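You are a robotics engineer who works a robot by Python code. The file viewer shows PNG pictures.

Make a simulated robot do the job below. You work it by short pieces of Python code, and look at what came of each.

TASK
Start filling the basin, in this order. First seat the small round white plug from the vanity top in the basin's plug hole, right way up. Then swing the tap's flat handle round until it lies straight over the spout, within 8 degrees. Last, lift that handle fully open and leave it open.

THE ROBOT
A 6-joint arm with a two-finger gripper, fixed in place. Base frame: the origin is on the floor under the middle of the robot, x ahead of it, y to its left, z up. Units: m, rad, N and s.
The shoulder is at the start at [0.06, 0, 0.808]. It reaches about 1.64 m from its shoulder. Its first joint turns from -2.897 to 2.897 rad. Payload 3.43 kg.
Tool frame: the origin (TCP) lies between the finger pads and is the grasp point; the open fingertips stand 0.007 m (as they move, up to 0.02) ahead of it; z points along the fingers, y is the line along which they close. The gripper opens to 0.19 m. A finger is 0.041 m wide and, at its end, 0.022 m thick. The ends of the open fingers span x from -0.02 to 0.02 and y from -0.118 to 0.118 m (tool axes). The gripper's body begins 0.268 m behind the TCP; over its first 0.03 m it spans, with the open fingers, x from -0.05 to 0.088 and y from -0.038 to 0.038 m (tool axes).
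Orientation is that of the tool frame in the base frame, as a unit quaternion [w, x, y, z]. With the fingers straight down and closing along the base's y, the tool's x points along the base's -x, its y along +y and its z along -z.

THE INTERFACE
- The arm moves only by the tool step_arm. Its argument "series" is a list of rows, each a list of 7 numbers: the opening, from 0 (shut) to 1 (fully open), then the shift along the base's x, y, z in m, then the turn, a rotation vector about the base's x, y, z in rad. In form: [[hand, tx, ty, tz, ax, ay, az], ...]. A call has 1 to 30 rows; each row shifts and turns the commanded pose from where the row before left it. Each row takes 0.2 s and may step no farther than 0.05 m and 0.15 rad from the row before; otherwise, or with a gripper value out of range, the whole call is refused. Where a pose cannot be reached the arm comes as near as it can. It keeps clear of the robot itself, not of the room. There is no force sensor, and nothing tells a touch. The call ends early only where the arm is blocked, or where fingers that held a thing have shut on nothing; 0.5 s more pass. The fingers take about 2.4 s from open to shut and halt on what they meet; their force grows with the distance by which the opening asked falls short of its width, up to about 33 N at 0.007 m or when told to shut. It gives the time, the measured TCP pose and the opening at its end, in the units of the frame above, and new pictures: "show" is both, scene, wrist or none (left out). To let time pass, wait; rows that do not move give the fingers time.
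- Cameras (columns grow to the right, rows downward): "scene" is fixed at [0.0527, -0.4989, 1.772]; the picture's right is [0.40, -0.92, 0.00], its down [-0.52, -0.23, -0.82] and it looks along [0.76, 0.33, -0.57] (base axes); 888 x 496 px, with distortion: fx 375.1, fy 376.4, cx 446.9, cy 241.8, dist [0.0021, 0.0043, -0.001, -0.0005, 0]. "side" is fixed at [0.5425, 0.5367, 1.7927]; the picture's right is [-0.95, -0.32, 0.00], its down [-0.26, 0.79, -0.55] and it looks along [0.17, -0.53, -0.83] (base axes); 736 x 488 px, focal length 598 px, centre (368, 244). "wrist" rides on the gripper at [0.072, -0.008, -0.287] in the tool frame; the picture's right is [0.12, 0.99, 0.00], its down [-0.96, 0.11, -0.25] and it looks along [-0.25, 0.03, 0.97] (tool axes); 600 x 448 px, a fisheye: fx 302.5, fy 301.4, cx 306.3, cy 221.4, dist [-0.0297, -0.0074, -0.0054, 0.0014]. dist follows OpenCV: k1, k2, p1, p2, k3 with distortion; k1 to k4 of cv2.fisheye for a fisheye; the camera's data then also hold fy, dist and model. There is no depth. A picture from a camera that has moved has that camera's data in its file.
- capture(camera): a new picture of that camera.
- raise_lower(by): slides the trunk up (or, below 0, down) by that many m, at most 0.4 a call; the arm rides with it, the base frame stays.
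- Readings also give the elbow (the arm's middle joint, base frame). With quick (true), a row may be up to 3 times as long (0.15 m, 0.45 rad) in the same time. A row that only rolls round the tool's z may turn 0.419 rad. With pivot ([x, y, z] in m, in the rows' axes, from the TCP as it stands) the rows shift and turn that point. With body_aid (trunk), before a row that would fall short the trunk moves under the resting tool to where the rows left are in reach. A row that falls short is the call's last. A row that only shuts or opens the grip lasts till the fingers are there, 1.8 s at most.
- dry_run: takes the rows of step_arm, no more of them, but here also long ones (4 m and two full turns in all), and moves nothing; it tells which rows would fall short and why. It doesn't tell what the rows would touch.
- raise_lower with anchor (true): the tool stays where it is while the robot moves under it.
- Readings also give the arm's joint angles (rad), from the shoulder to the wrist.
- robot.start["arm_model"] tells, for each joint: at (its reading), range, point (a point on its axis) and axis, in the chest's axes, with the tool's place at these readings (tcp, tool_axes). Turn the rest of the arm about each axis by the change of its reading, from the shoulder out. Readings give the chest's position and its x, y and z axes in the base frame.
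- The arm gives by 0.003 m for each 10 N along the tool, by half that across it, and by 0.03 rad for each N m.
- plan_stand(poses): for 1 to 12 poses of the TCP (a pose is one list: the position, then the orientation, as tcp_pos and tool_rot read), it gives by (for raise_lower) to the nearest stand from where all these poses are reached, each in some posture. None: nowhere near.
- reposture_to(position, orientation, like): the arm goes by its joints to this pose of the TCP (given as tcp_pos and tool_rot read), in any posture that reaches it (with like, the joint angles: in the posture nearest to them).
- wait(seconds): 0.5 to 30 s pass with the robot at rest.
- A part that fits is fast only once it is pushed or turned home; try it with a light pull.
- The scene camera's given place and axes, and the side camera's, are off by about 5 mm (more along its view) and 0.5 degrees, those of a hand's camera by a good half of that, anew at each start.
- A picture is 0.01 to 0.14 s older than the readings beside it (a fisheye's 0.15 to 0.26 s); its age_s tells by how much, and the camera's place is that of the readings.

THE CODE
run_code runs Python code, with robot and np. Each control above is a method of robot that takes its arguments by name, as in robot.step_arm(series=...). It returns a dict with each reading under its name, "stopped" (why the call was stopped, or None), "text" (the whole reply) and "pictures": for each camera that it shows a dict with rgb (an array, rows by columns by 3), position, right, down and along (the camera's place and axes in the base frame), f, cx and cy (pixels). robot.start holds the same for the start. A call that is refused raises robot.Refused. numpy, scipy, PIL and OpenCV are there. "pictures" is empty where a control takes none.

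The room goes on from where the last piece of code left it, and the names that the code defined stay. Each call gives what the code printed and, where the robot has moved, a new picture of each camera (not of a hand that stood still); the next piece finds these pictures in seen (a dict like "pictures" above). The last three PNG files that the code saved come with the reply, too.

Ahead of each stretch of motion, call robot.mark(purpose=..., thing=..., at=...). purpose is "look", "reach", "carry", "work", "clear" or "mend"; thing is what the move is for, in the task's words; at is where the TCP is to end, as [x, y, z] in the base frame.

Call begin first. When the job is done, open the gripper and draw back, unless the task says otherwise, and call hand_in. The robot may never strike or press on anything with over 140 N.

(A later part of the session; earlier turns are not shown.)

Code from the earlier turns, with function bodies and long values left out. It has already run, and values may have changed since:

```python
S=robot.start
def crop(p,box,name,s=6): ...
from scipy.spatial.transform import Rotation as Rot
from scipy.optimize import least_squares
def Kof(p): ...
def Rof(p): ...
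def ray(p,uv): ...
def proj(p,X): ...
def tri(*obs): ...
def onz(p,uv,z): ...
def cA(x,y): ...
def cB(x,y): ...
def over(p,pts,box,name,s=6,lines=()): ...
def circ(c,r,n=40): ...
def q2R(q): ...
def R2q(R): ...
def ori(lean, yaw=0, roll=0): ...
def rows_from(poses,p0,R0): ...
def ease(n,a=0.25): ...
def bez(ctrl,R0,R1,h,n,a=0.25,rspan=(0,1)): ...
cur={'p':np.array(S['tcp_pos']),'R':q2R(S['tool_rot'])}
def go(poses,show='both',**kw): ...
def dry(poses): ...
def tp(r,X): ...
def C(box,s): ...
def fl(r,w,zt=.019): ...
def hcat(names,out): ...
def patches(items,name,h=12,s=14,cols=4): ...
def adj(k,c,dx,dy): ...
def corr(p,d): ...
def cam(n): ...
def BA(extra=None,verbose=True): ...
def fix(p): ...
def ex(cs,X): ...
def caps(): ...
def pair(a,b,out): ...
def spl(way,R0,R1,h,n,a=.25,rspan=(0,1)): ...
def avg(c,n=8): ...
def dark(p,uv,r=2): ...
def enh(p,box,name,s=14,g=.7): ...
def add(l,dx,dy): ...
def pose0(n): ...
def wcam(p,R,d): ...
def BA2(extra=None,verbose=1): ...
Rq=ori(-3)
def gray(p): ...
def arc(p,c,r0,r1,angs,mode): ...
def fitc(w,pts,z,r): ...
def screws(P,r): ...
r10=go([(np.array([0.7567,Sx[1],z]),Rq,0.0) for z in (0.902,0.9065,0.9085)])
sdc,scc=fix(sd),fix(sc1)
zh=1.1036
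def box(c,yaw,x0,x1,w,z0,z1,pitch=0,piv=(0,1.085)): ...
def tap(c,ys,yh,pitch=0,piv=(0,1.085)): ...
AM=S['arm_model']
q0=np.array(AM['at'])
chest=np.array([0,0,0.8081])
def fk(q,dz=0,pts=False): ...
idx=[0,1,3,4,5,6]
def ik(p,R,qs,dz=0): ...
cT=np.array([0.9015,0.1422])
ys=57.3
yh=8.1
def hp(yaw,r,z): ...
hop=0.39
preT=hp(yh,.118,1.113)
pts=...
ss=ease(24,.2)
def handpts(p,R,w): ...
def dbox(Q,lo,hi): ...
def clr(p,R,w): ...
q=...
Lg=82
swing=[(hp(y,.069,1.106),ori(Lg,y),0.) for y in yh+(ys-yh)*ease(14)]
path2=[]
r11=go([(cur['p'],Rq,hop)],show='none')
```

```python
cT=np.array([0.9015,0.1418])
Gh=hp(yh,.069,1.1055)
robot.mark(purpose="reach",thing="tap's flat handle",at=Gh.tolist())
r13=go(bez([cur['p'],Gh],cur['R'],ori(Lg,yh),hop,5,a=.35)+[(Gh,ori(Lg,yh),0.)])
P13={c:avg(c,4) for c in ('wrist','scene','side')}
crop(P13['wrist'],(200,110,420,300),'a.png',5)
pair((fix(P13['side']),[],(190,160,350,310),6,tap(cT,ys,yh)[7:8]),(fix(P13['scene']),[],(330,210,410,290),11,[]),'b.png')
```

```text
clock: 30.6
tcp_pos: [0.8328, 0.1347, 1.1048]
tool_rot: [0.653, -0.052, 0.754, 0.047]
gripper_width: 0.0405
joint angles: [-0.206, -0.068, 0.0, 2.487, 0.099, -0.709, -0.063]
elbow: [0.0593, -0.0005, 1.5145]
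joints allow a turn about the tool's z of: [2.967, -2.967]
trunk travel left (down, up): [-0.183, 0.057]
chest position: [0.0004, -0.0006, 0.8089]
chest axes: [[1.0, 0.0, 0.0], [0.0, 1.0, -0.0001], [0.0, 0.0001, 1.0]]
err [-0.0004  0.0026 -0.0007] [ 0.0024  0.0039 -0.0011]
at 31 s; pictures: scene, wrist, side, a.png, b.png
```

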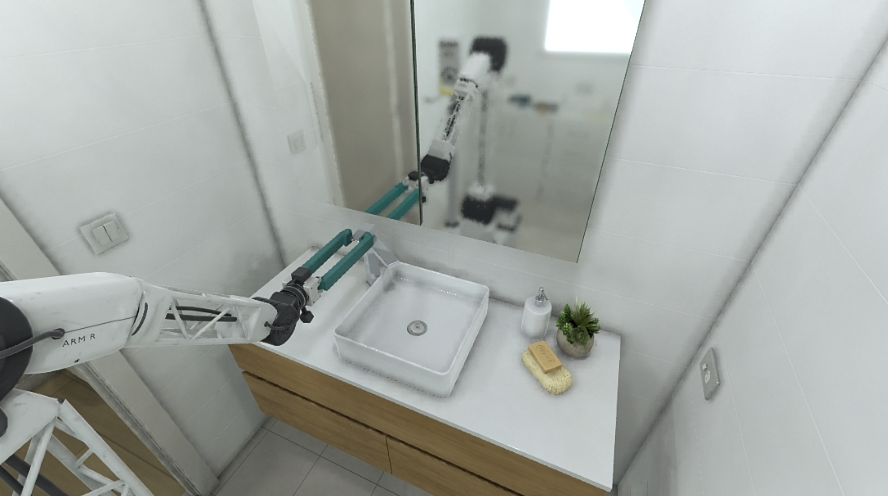

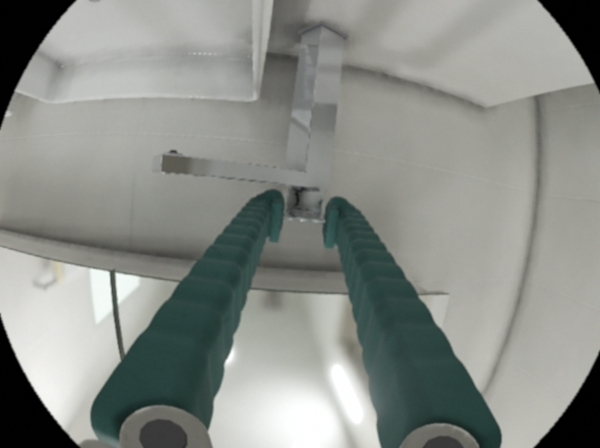

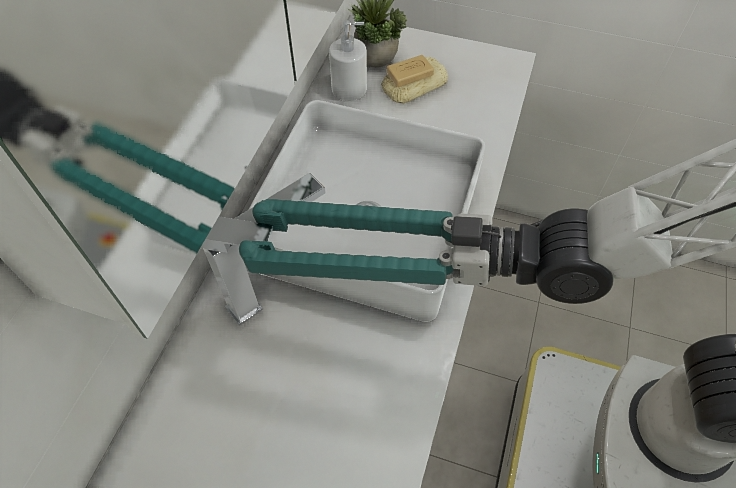

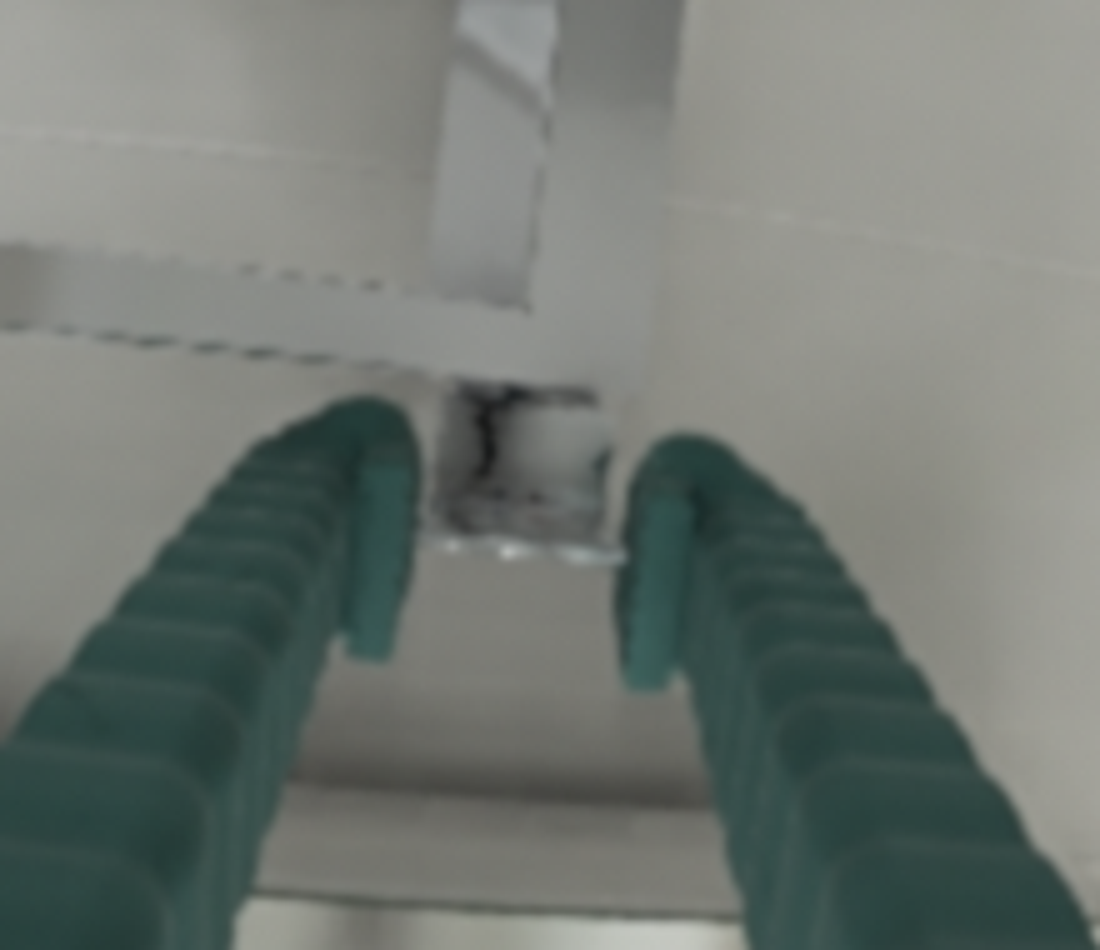

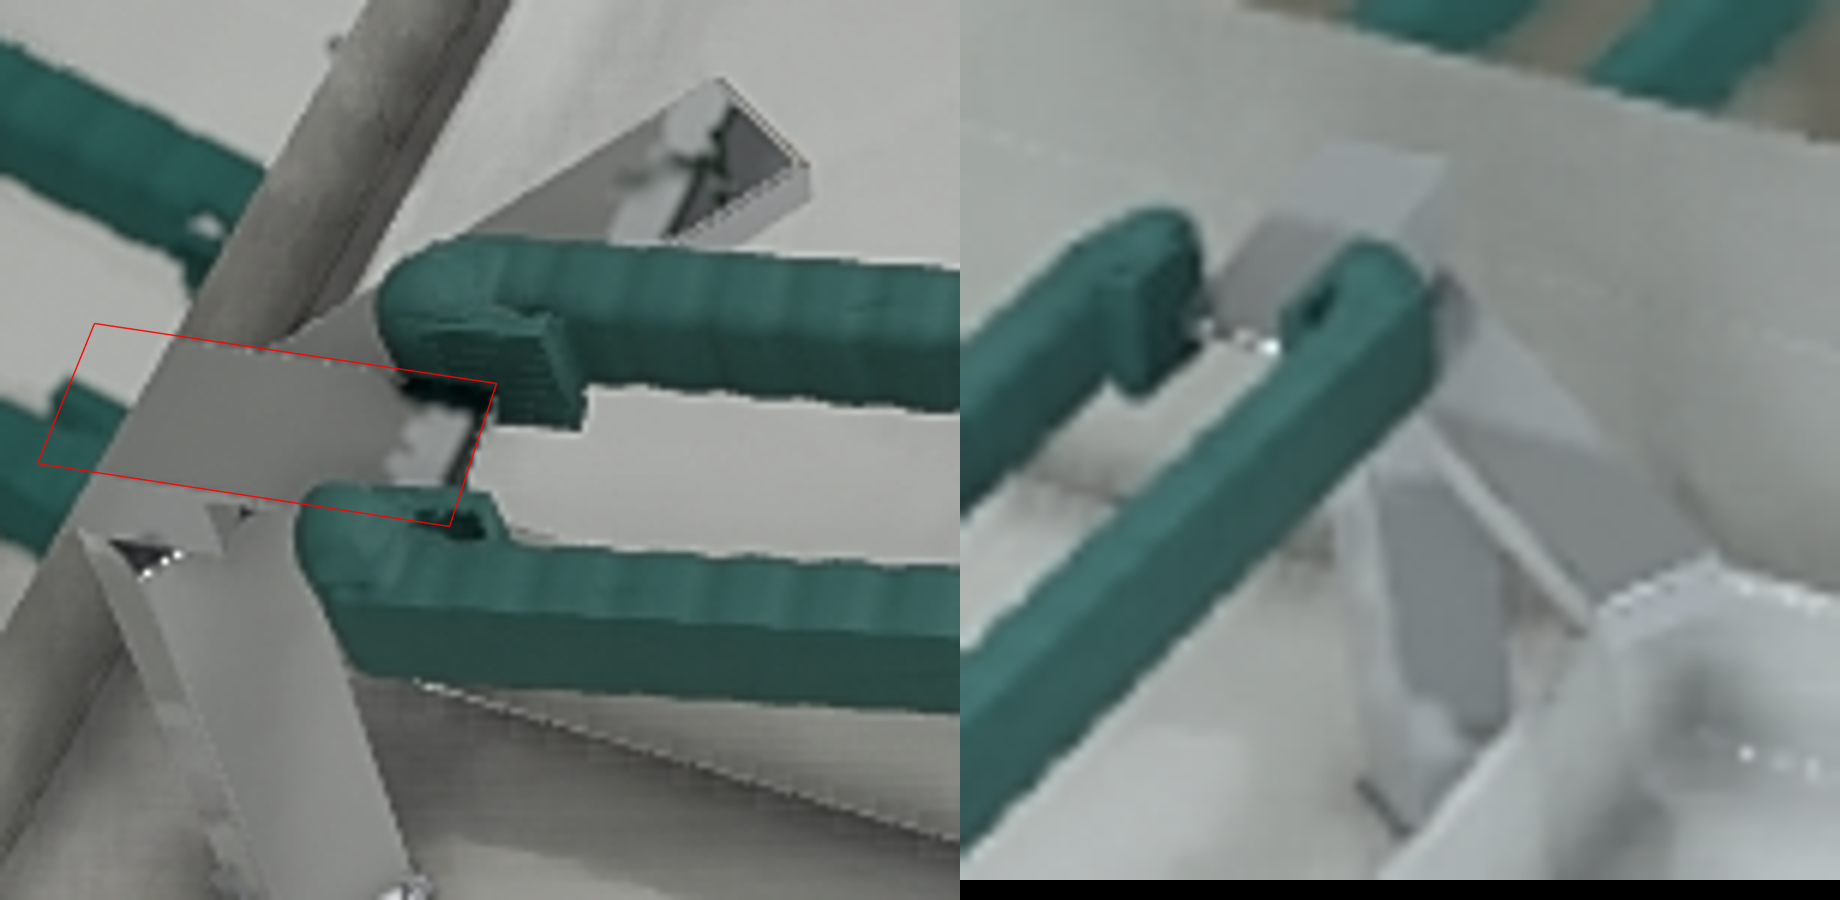

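```python
ye=ys+0.7
swing=[(hp(y,.069,1.105),ori(Lg,y),0.) for y in yh+(ye-yh)*ease(16)]
robot.mark(purpose="work",thing="tap's flat handle",at=swing[-1][0].tolist())
r14=go(swing)
P14={c:avg(c,4) for c in ('wrist','scene','side')}
L=tap(cT,ys,ys)
pair((fix(P14['wrist']),[],(230,130,380,280),6,L[6:8]),(fix(P14['wrist']),[],(230,130,380,280),6,[]),'a.png')
pair((fix(P14['side']),[],(190,150,350,300),6,L[6:8]),(fix(P14['scene']),[],(340,210,420,290),11,L[6:8]),'b.png')
pair((fix(P14['side']),[],(190,150,350,300),6,[]),(fix(P14['scene']),[],(340,210,420,290),11,[]),'c.png')
```

```text
clock: 34.1
tcp_pos: [0.8616, 0.0834, 1.1052]
tool_rot: [0.568, -0.368, 0.661, 0.323]
gripper_width: 0.0413
joint angles: [0.426, 0.274, 0.0, 2.04, -1.599, -1.384, 0.846]
elbow: [0.2728, -0.1003, 1.4775]
joints allow a turn about the tool's z of: [2.094, -3.84]
trunk travel left (down, up): [-0.183, 0.057]
chest position: [0.0002, -0.0006, 0.8089]
chest axes: [[1.0, -0.0001, 0.0002], [0.0001, 1.0, 0.0], [-0.0002, 0.0, 1.0]]
err [-0.0033  0.0001  0.0002] [-0.0007  0.011   0.0115]
at 34 s; pictures: scene, wrist, side, a.png, b.png, c.png
```

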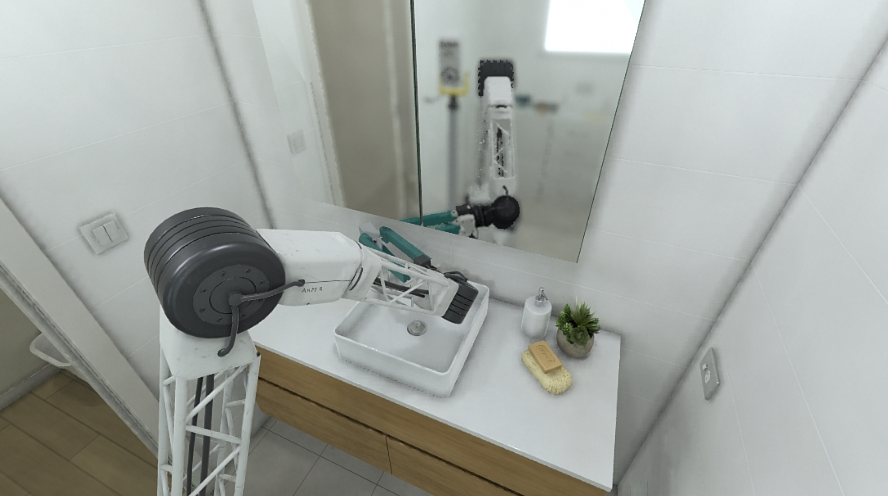

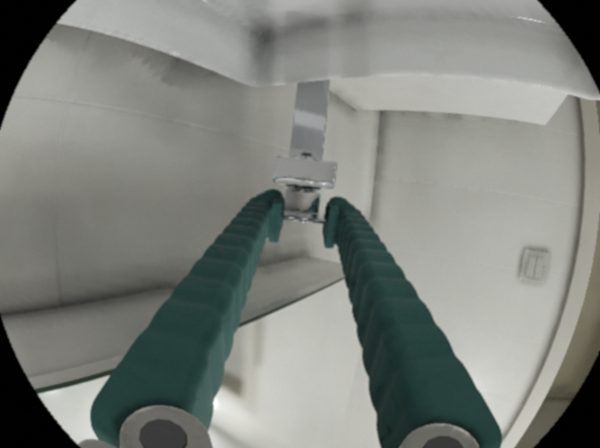

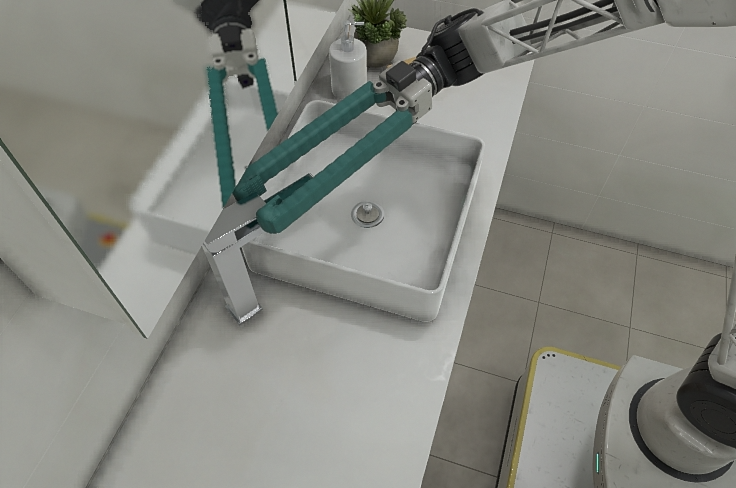

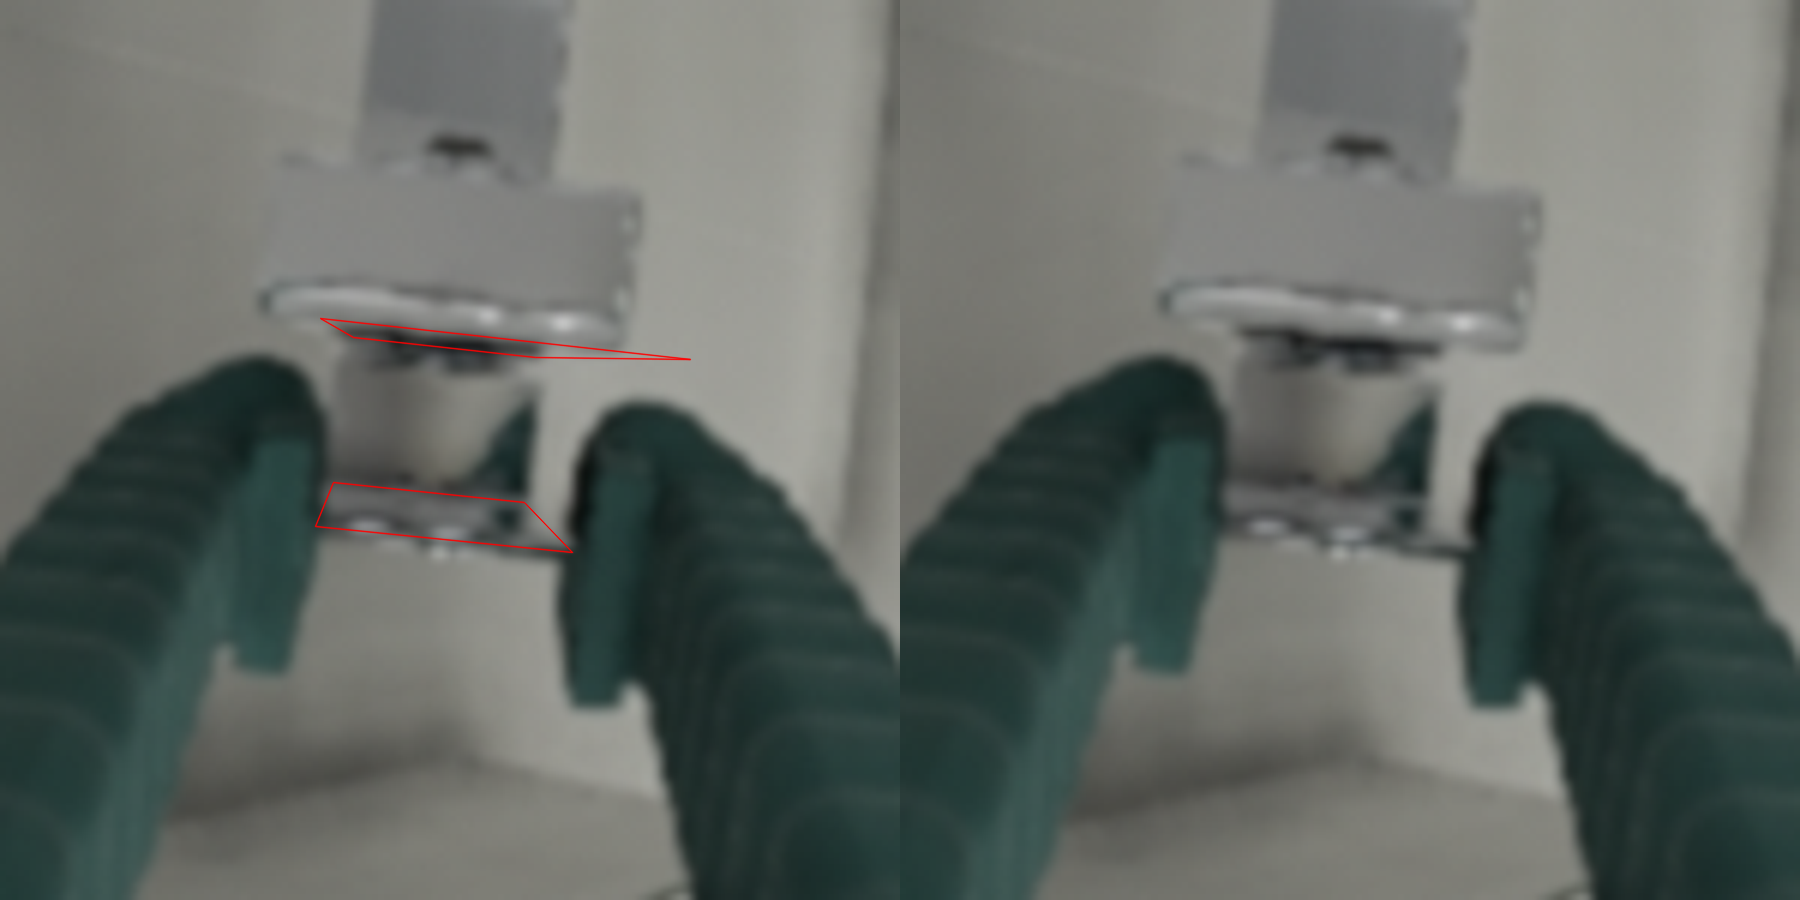

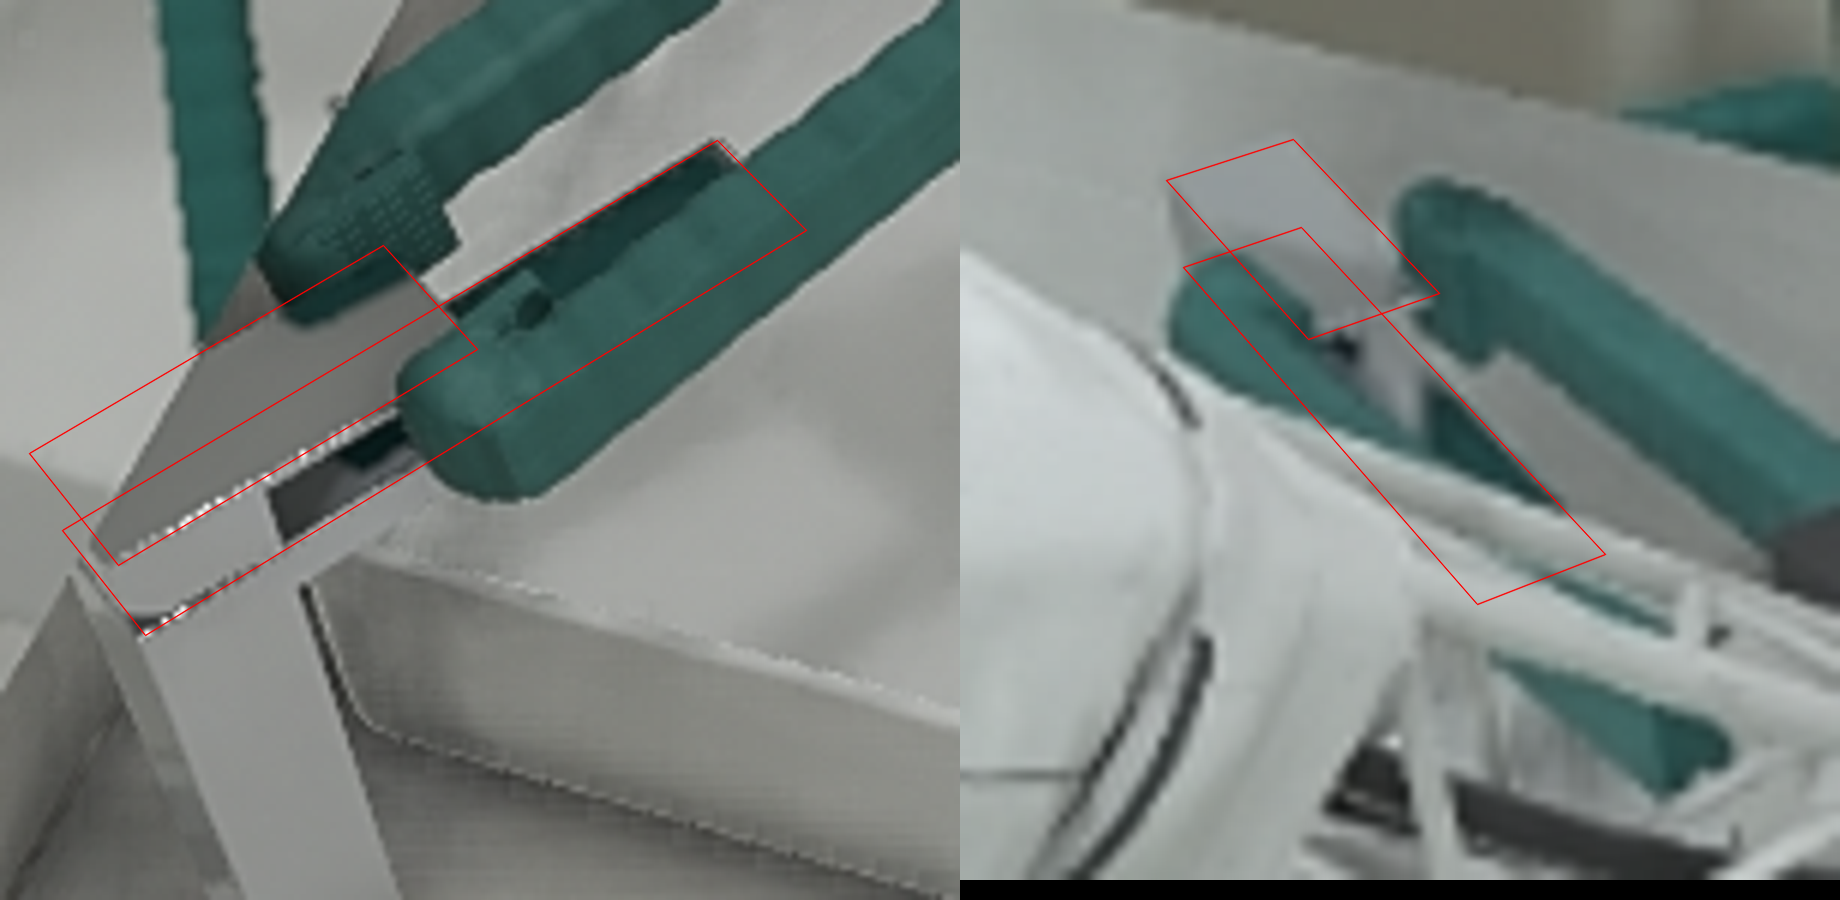

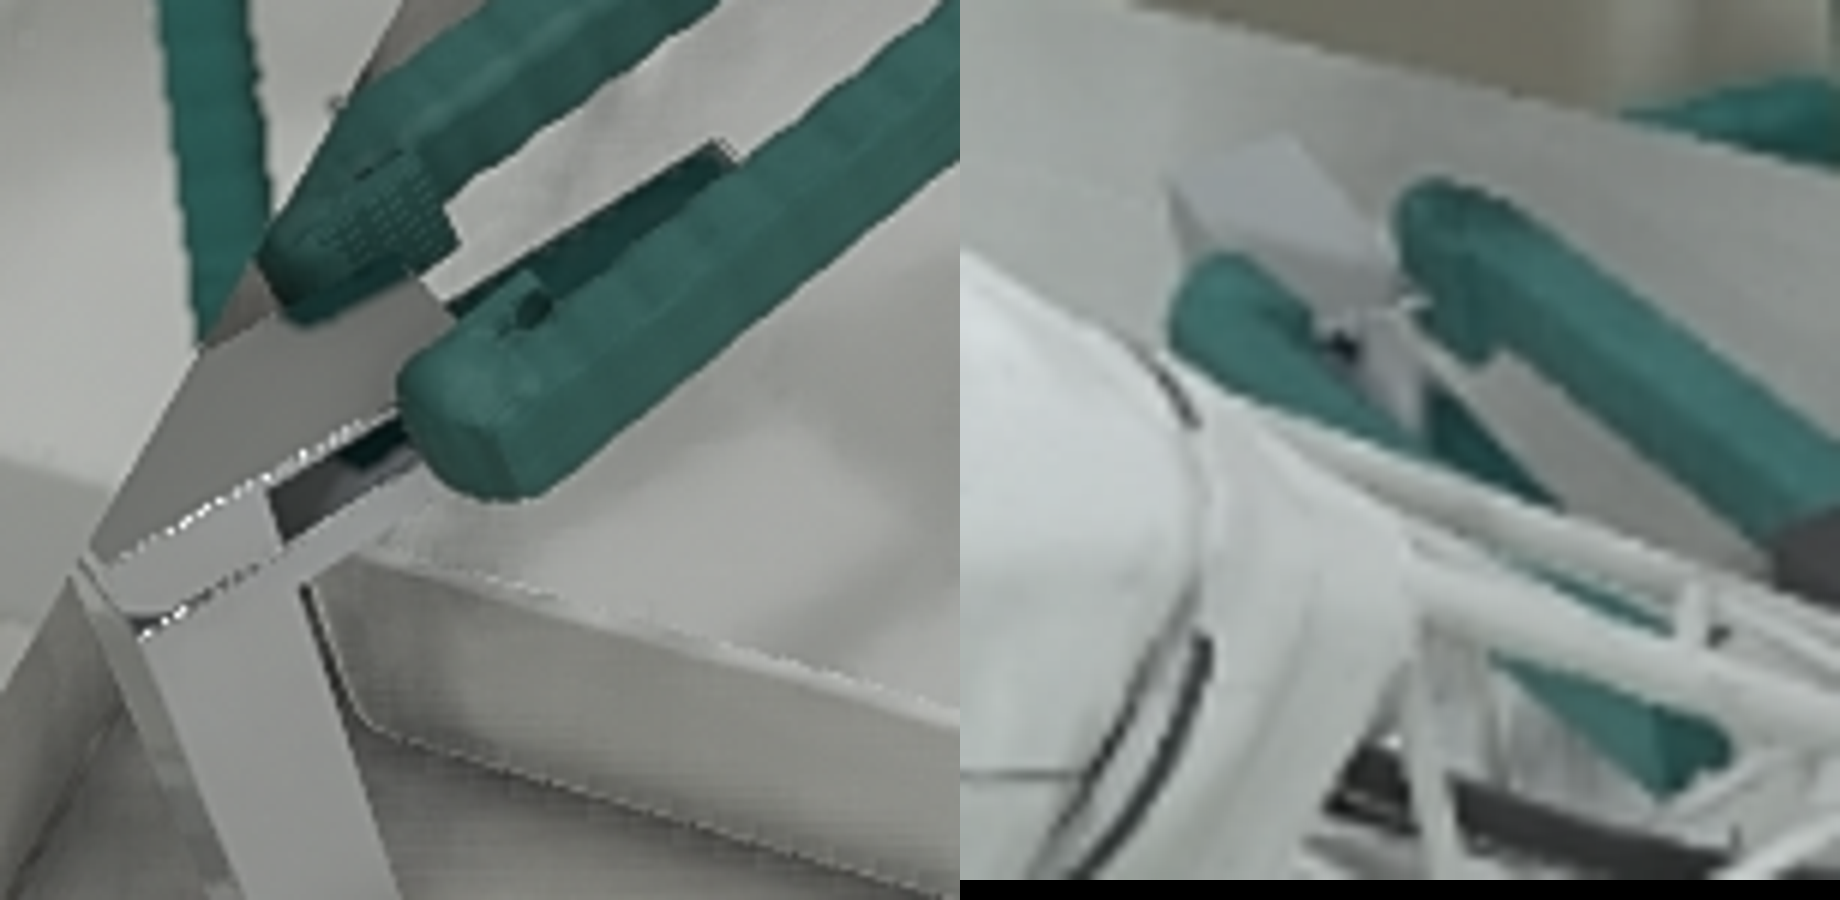

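```python
c6=C((190,150),6);e=[onz(sdc,c6(*q),zh) for q in ((120,560),(395,408))];print('yaw',np.degrees(np.arctan2(*(e[0]-e[1])[[1,0]])))
yl=ye+1.8;Rl=ori(Lg,ye)
def lp(a,yaw=None):
    t=np.radians(a);r0,h0=.075,.021
    return hp(yl if yaw is None else yaw,.0695+(r0*np.cos(t)-h0*np.sin(t)-r0),1.105+(r0*np.sin(t)+h0*np.cos(t)-h0))
for a in (20,30,35,40,45): print(a,lp(a),clr(lp(a),Rl,.041)[0],clr(lp(a),Rl,.065)[0])
robot.mark(purpose="work",thing="tap's flat handle",at=lp(20,yl-.8).tolist())
r15=go([(lp(0),Rl,0.)]+[(lp(a,yl-.8*a/20),Rl,0.) for a in (1.5,4.5,8,11.5,15,18,20)])
P15={c:avg(c,4) for c in ('wrist','scene','side')}
L=tap(cT,ys,ys,20,(0,1.082))
crop(P15['wrist'],(230,110,380,280),'a.png',6)
pair((fix(P15['side']),[],(190,170,310,290),8,L[7:8]),(fix(P15['scene']),[],(340,205,410,275),12,L[7:8]),'b.png')
pair((fix(P15['side']),[],(190,170,310,290),8,[]),(fix(P15['scene']),[],(340,205,410,275),12,[]),'c.png')
```

```text
yaw 54.597192325719114
20 [0.8724 0.0918 1.1294] 0.03174574264881913 0.030508812179194763
30 [0.8769 0.0995 1.1397] 0.0206365854188698 0.019432684866537552
35 [0.8794 0.1039 1.1442] 0.015596924380264809 0.014425780057614862
40 [0.8822 0.1086 1.1483] 0.010965776327215047 0.009787215340376163
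45 [0.8851 0.1136 1.1519] 0.006708342354125061 0.005732123811505761
clock: 36.1
tcp_pos: [0.8692, 0.0901, 1.1268]
tool_rot: [0.569, -0.365, 0.664, 0.321]
gripper_width: 0.0408
joint angles: [0.41, 0.253, 0.0, 2.014, -1.593, -1.365, 0.897]
elbow: [0.2612, -0.0872, 1.4797]
joints allow a turn about the tool's z of: [2.094, -3.84]
trunk travel left (down, up): [-0.183, 0.057]
chest position: [0.0004, -0.0007, 0.8089]
chest axes: [[1.0, -0.0002, 0.0], [0.0002, 1.0, 0.0001], [0.0, -0.0001, 1.0]]
err [-0.0025 -0.0022 -0.0026] [-0.0011  0.0135  0.0024]
at 38 s; pictures: scene, wrist, side, a.png, b.png, c.png
```

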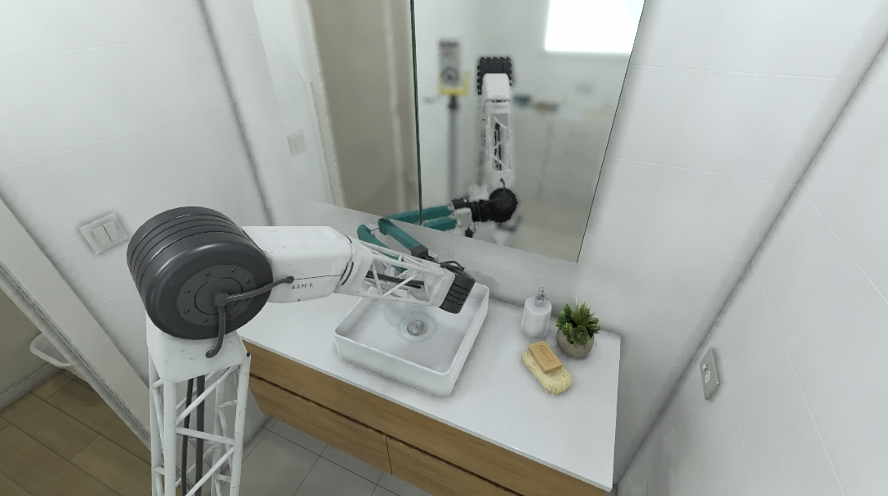

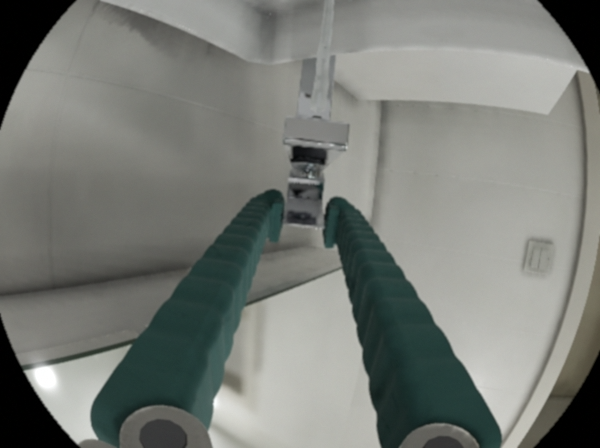

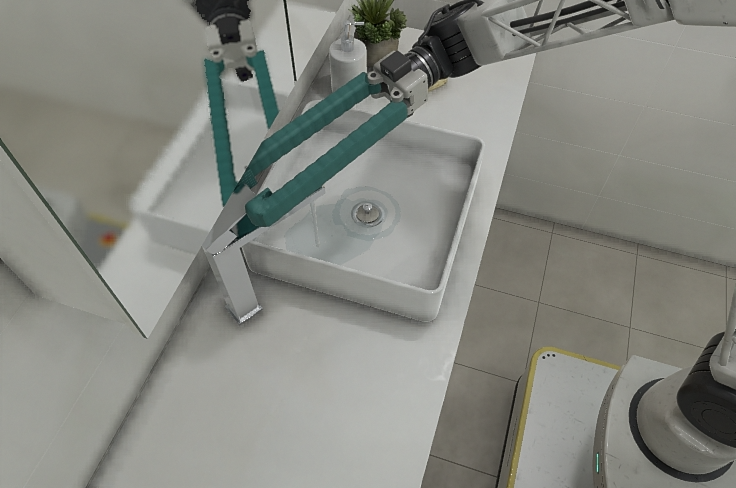

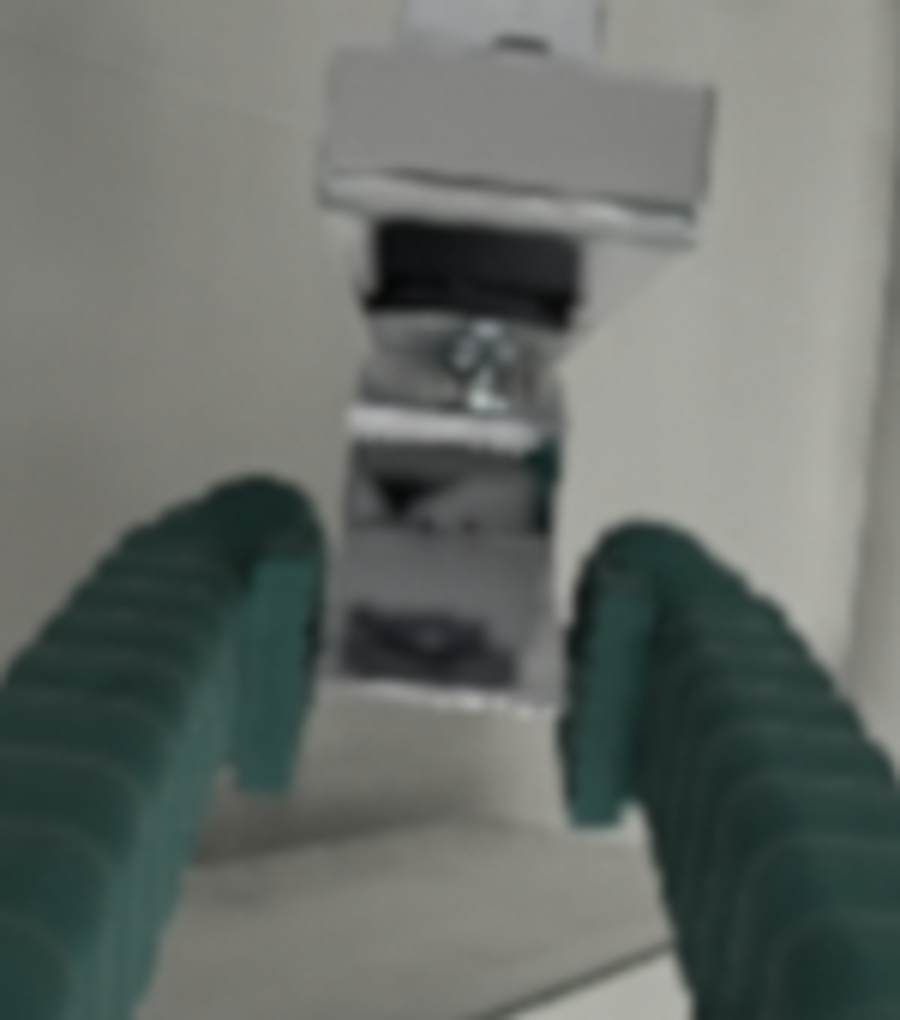

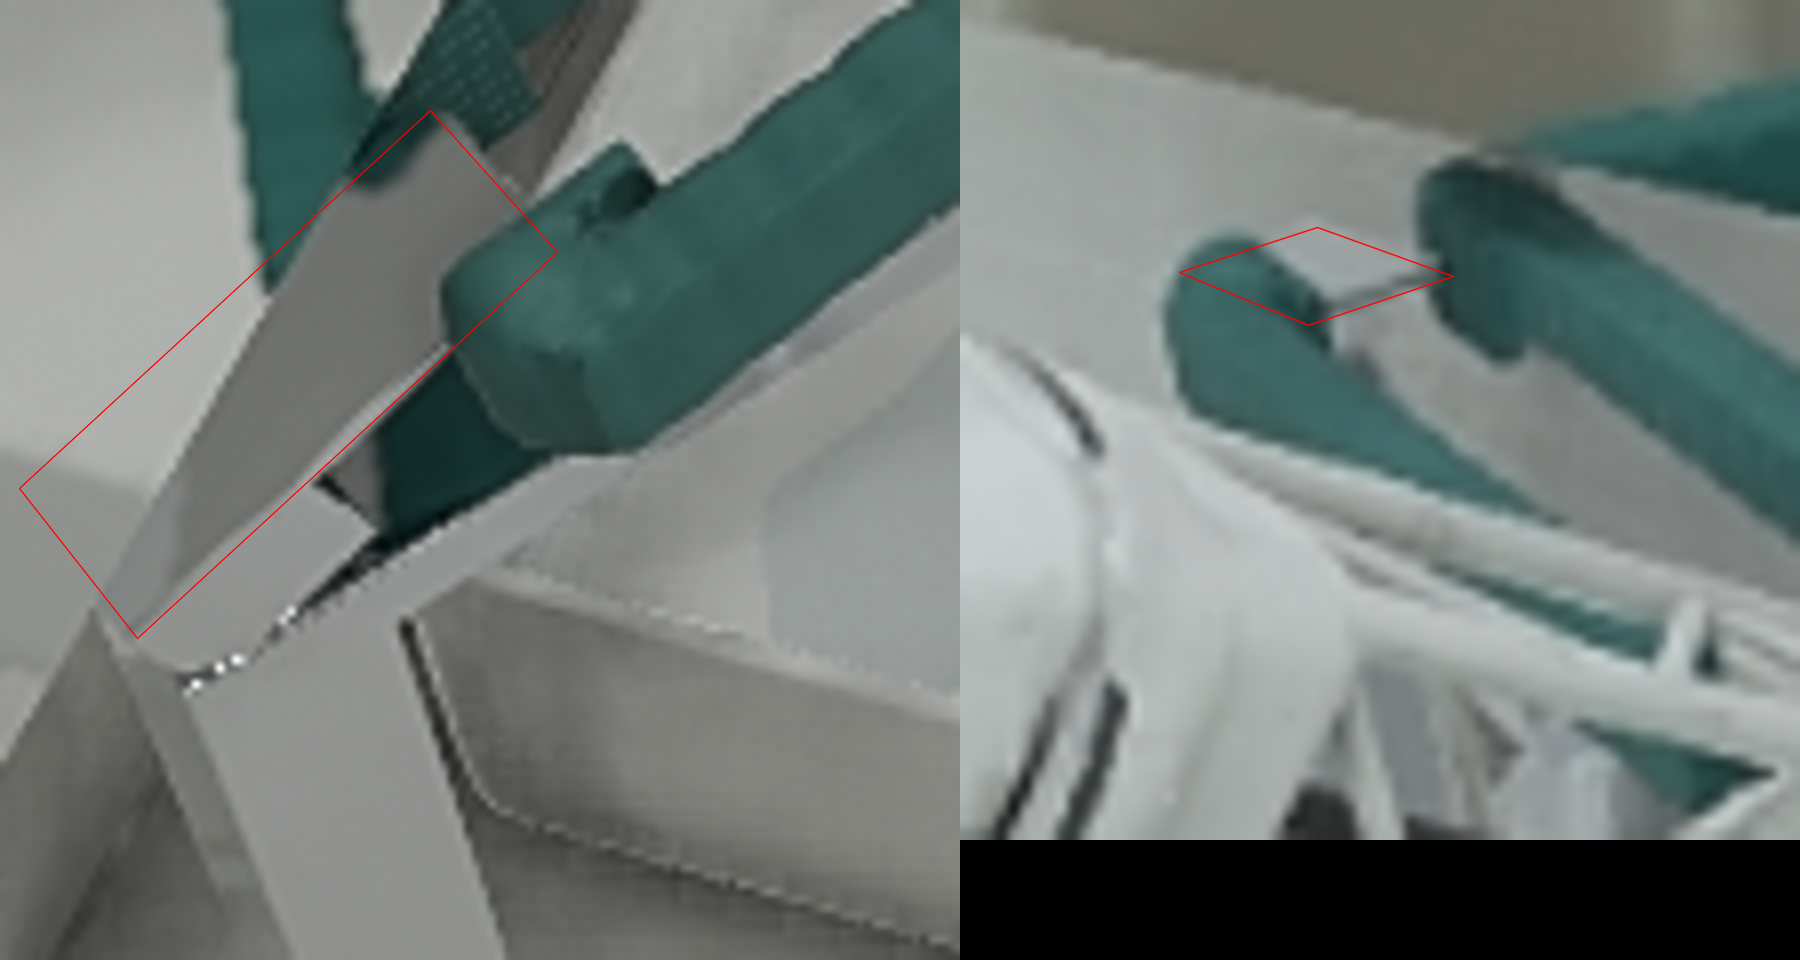

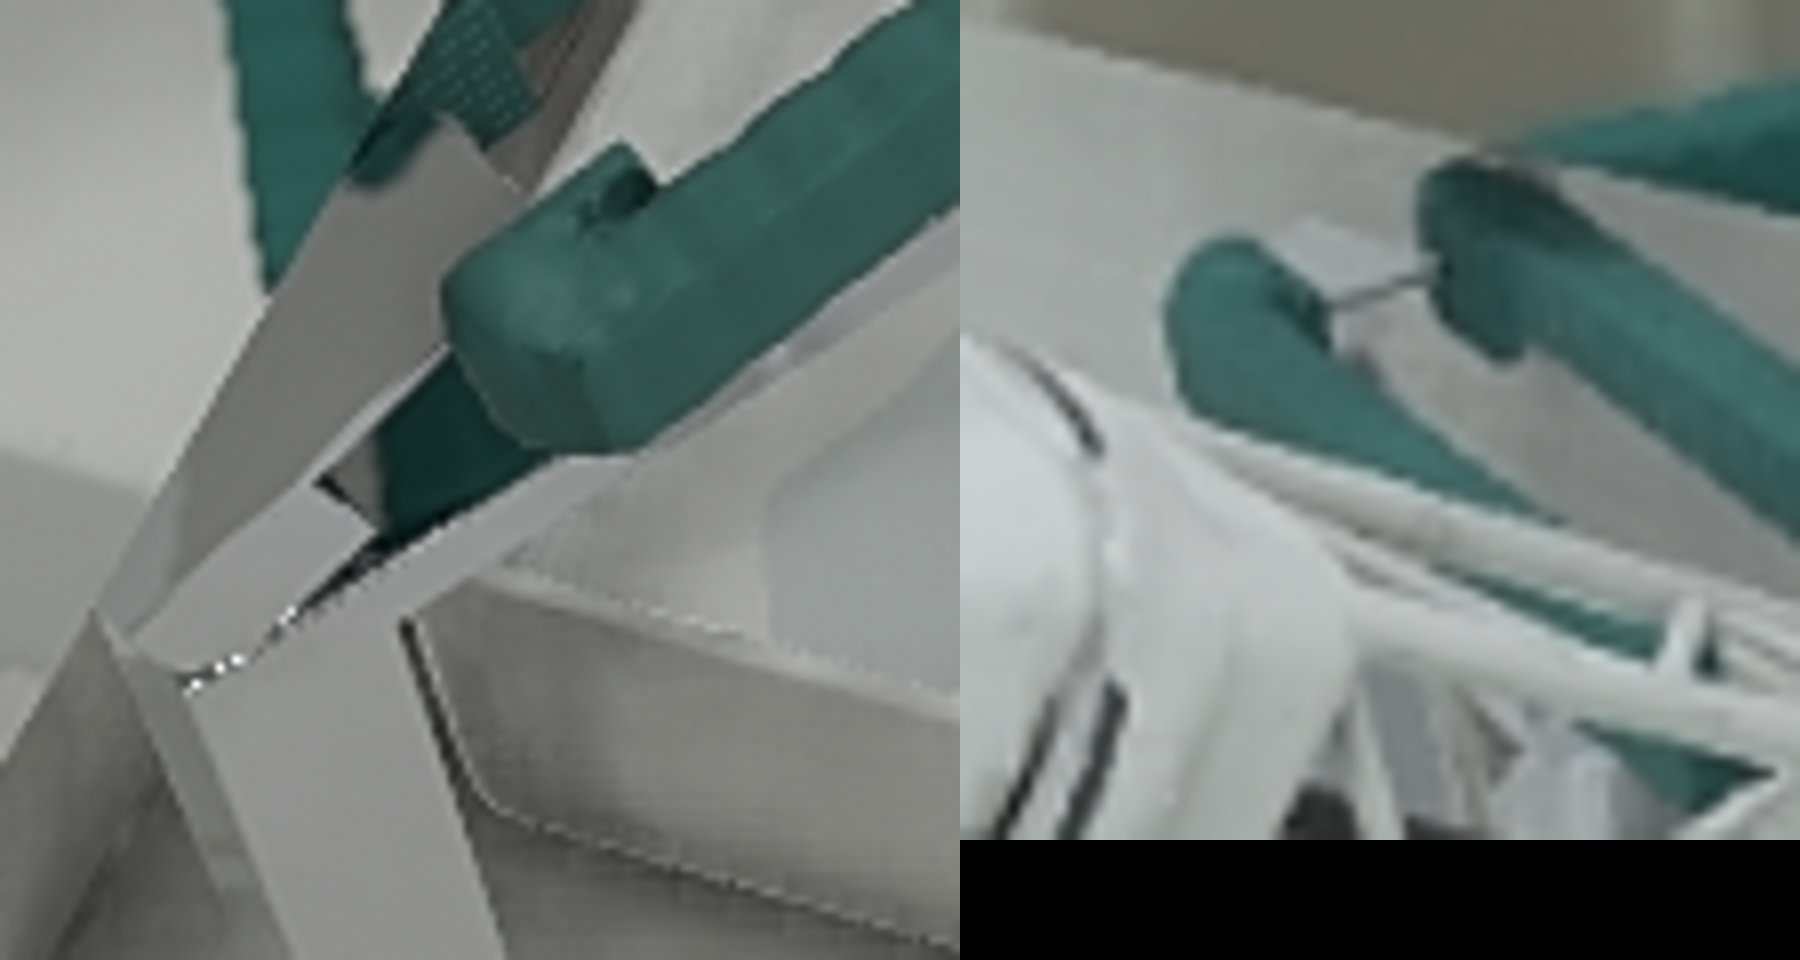

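```python
yl2=yl-.8
robot.mark(purpose="work",thing="tap's flat handle",at=lp(28,yl2).tolist())
rad=np.array([np.cos(np.radians(ys)),np.sin(np.radians(ys)),0])
r16=go([(lp(a,yl2)-rad*.001,Rl,0.) for a in (22,24.5,26.5)],show='none');aL=26.5
if cur['p'][2]-r16['tcp_pos'][2]<0.0048:
    r16=go([(lp(a,yl2)-rad*.001,Rl,0.) for a in (29,31.5)],show='none');aL=31.5
P16={c:robot.capture(camera=c)['pictures'][c] for c in ('wrist','side')}
crop(P16['wrist'],(230,110,380,280),'a.png',6);crop(P16['side'],(190,170,310,290),'b.png',8)
```

```text
clock: 38.8
tcp_pos: [0.8713, 0.0936, 1.1307]
tool_rot: [0.569, -0.365, 0.664, 0.32]
gripper_width: 0.0408
joint angles: [0.405, 0.25, 0.0, 2.009, -1.593, -1.36, 0.906]
elbow: [0.2606, -0.0879, 1.4803]
joints allow a turn about the tool's z of: [2.094, -3.84]
trunk travel left (down, up): [-0.183, 0.057]
chest position: [0.0004, -0.0008, 0.8087]
chest axes: [[1.0, -0.0004, -0.0001], [0.0004, 1.0, 0.0003], [0.0001, -0.0003, 1.0]]
err [-0.0027 -0.0026 -0.0056] [-0.0024  0.0128  0.0012]
at 39 s; pictures: scene, wrist, side, a.png, b.png
```

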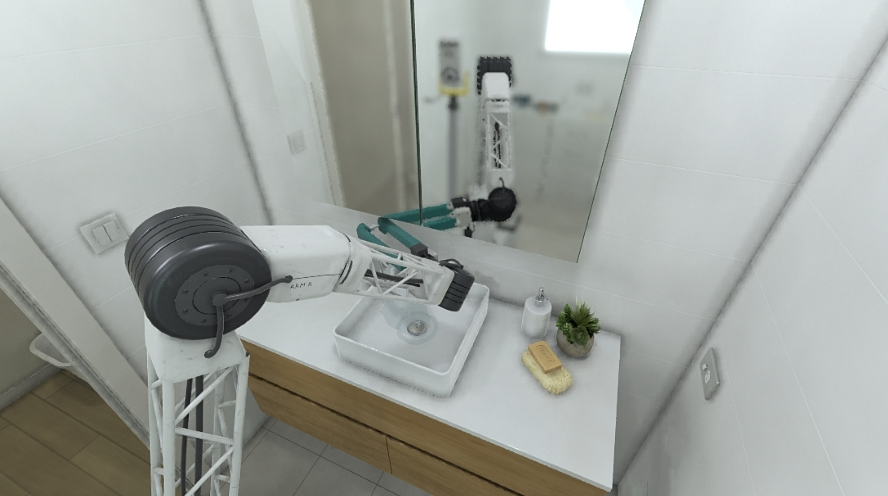

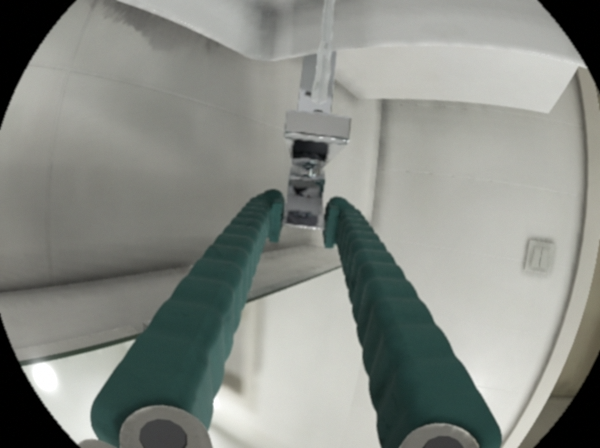

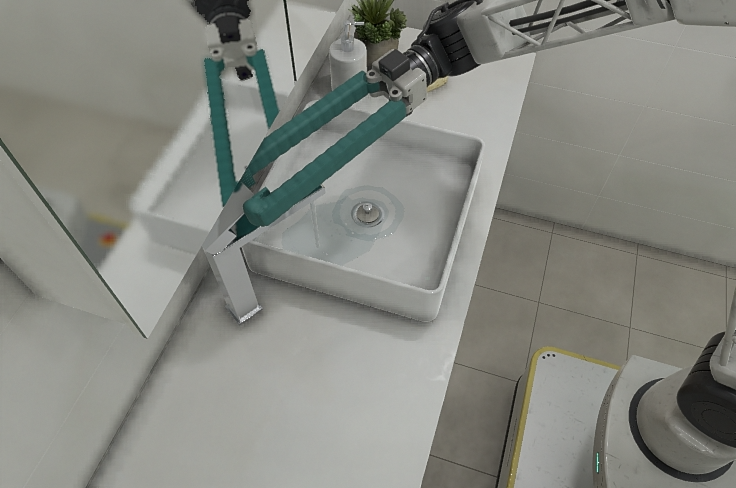

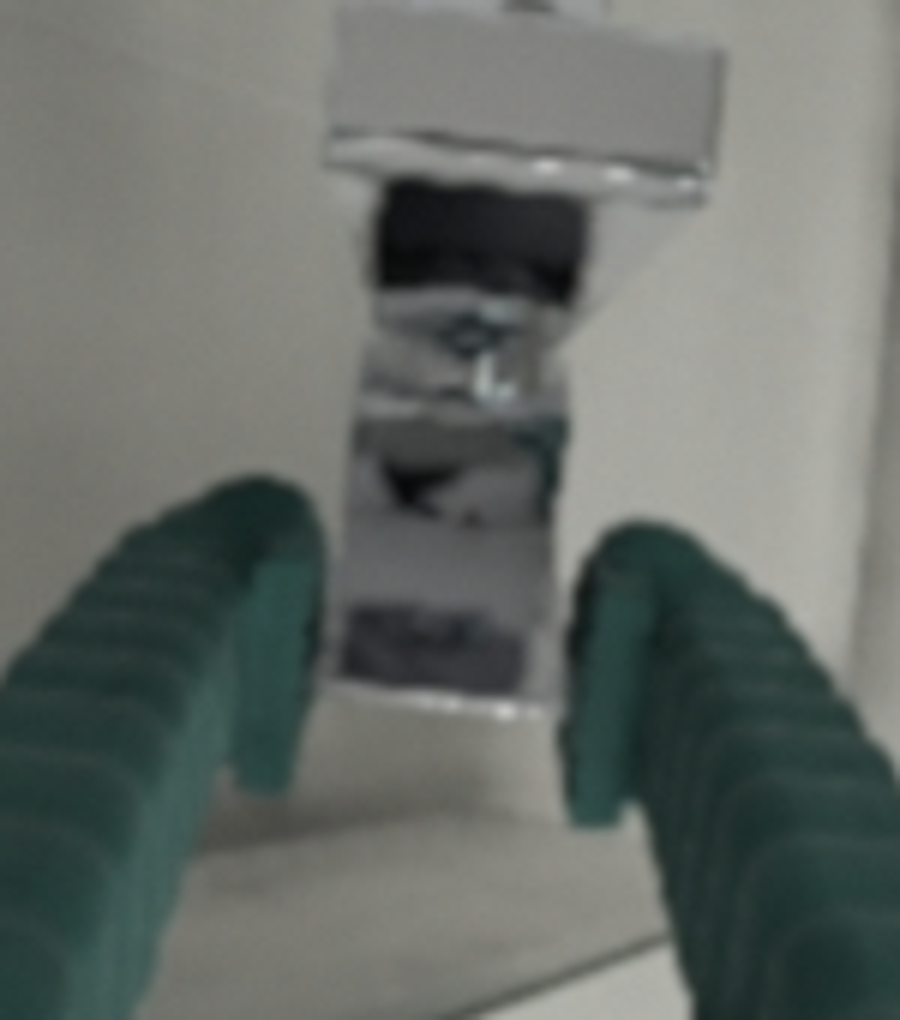

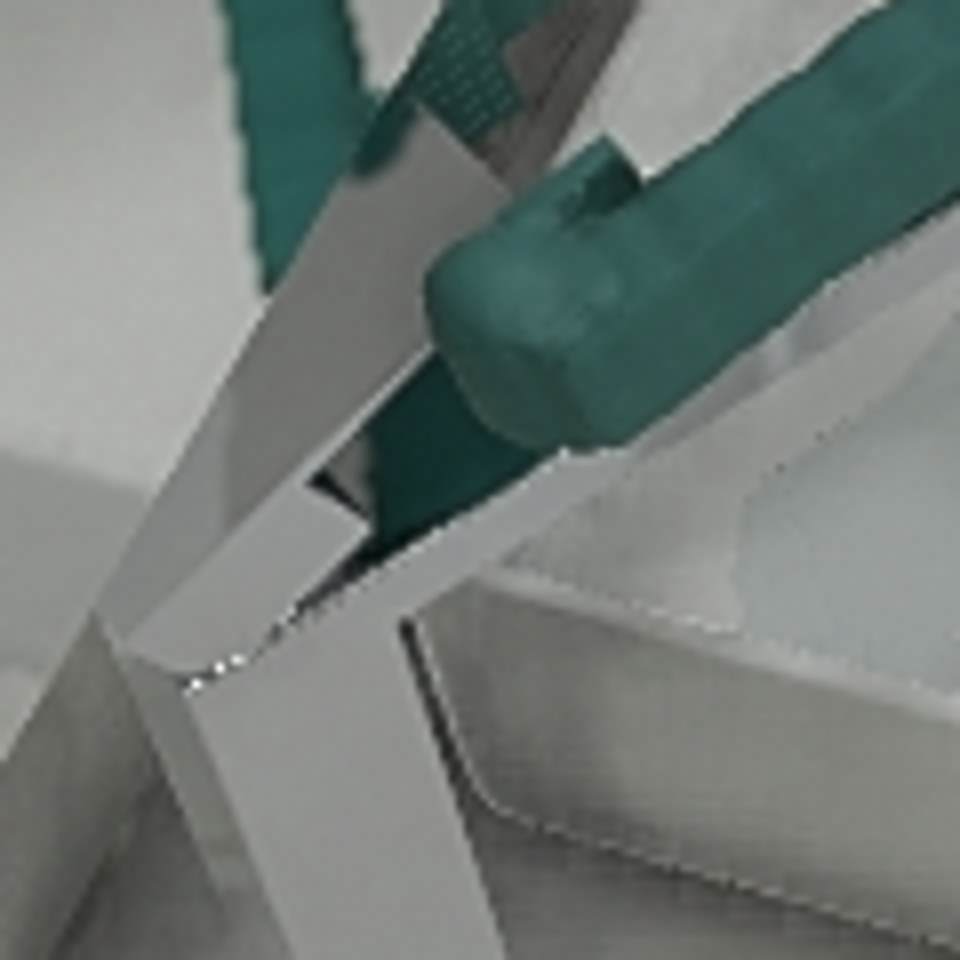

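```python
r17=go([(lp(28,yl2)-rad*.001,Rl,0.)],show='none')
P17={c:robot.capture(camera=c)['pictures'][c] for c in ('wrist','side')}
crop(P17['wrist'],(230,110,380,280),'a.png',6);crop(P17['side'],(190,170,310,290),'b.png',8)
```

```text
clock: 42.4
tcp_pos: [0.8714, 0.0936, 1.1307]
tool_rot: [0.568, -0.366, 0.663, 0.321]
gripper_width: 0.0408
joint angles: [0.405, 0.251, 0.0, 2.007, -1.593, -1.361, 0.906]
elbow: [0.2631, -0.088, 1.4847]
joints allow a turn about the tool's z of: [2.094, -3.84]
trunk travel left (down, up): [-0.183, 0.057]
chest position: [0.0005, -0.0009, 0.8088]
chest axes: [[1.0, -0.0002, -0.0002], [0.0002, 1.0, 0.0003], [0.0002, -0.0003, 1.0]]
err [-0.0034 -0.0038 -0.0071] [-0.0024  0.0131  0.0051]
at 43 s; pictures: scene, wrist, side, a.png, b.png
```

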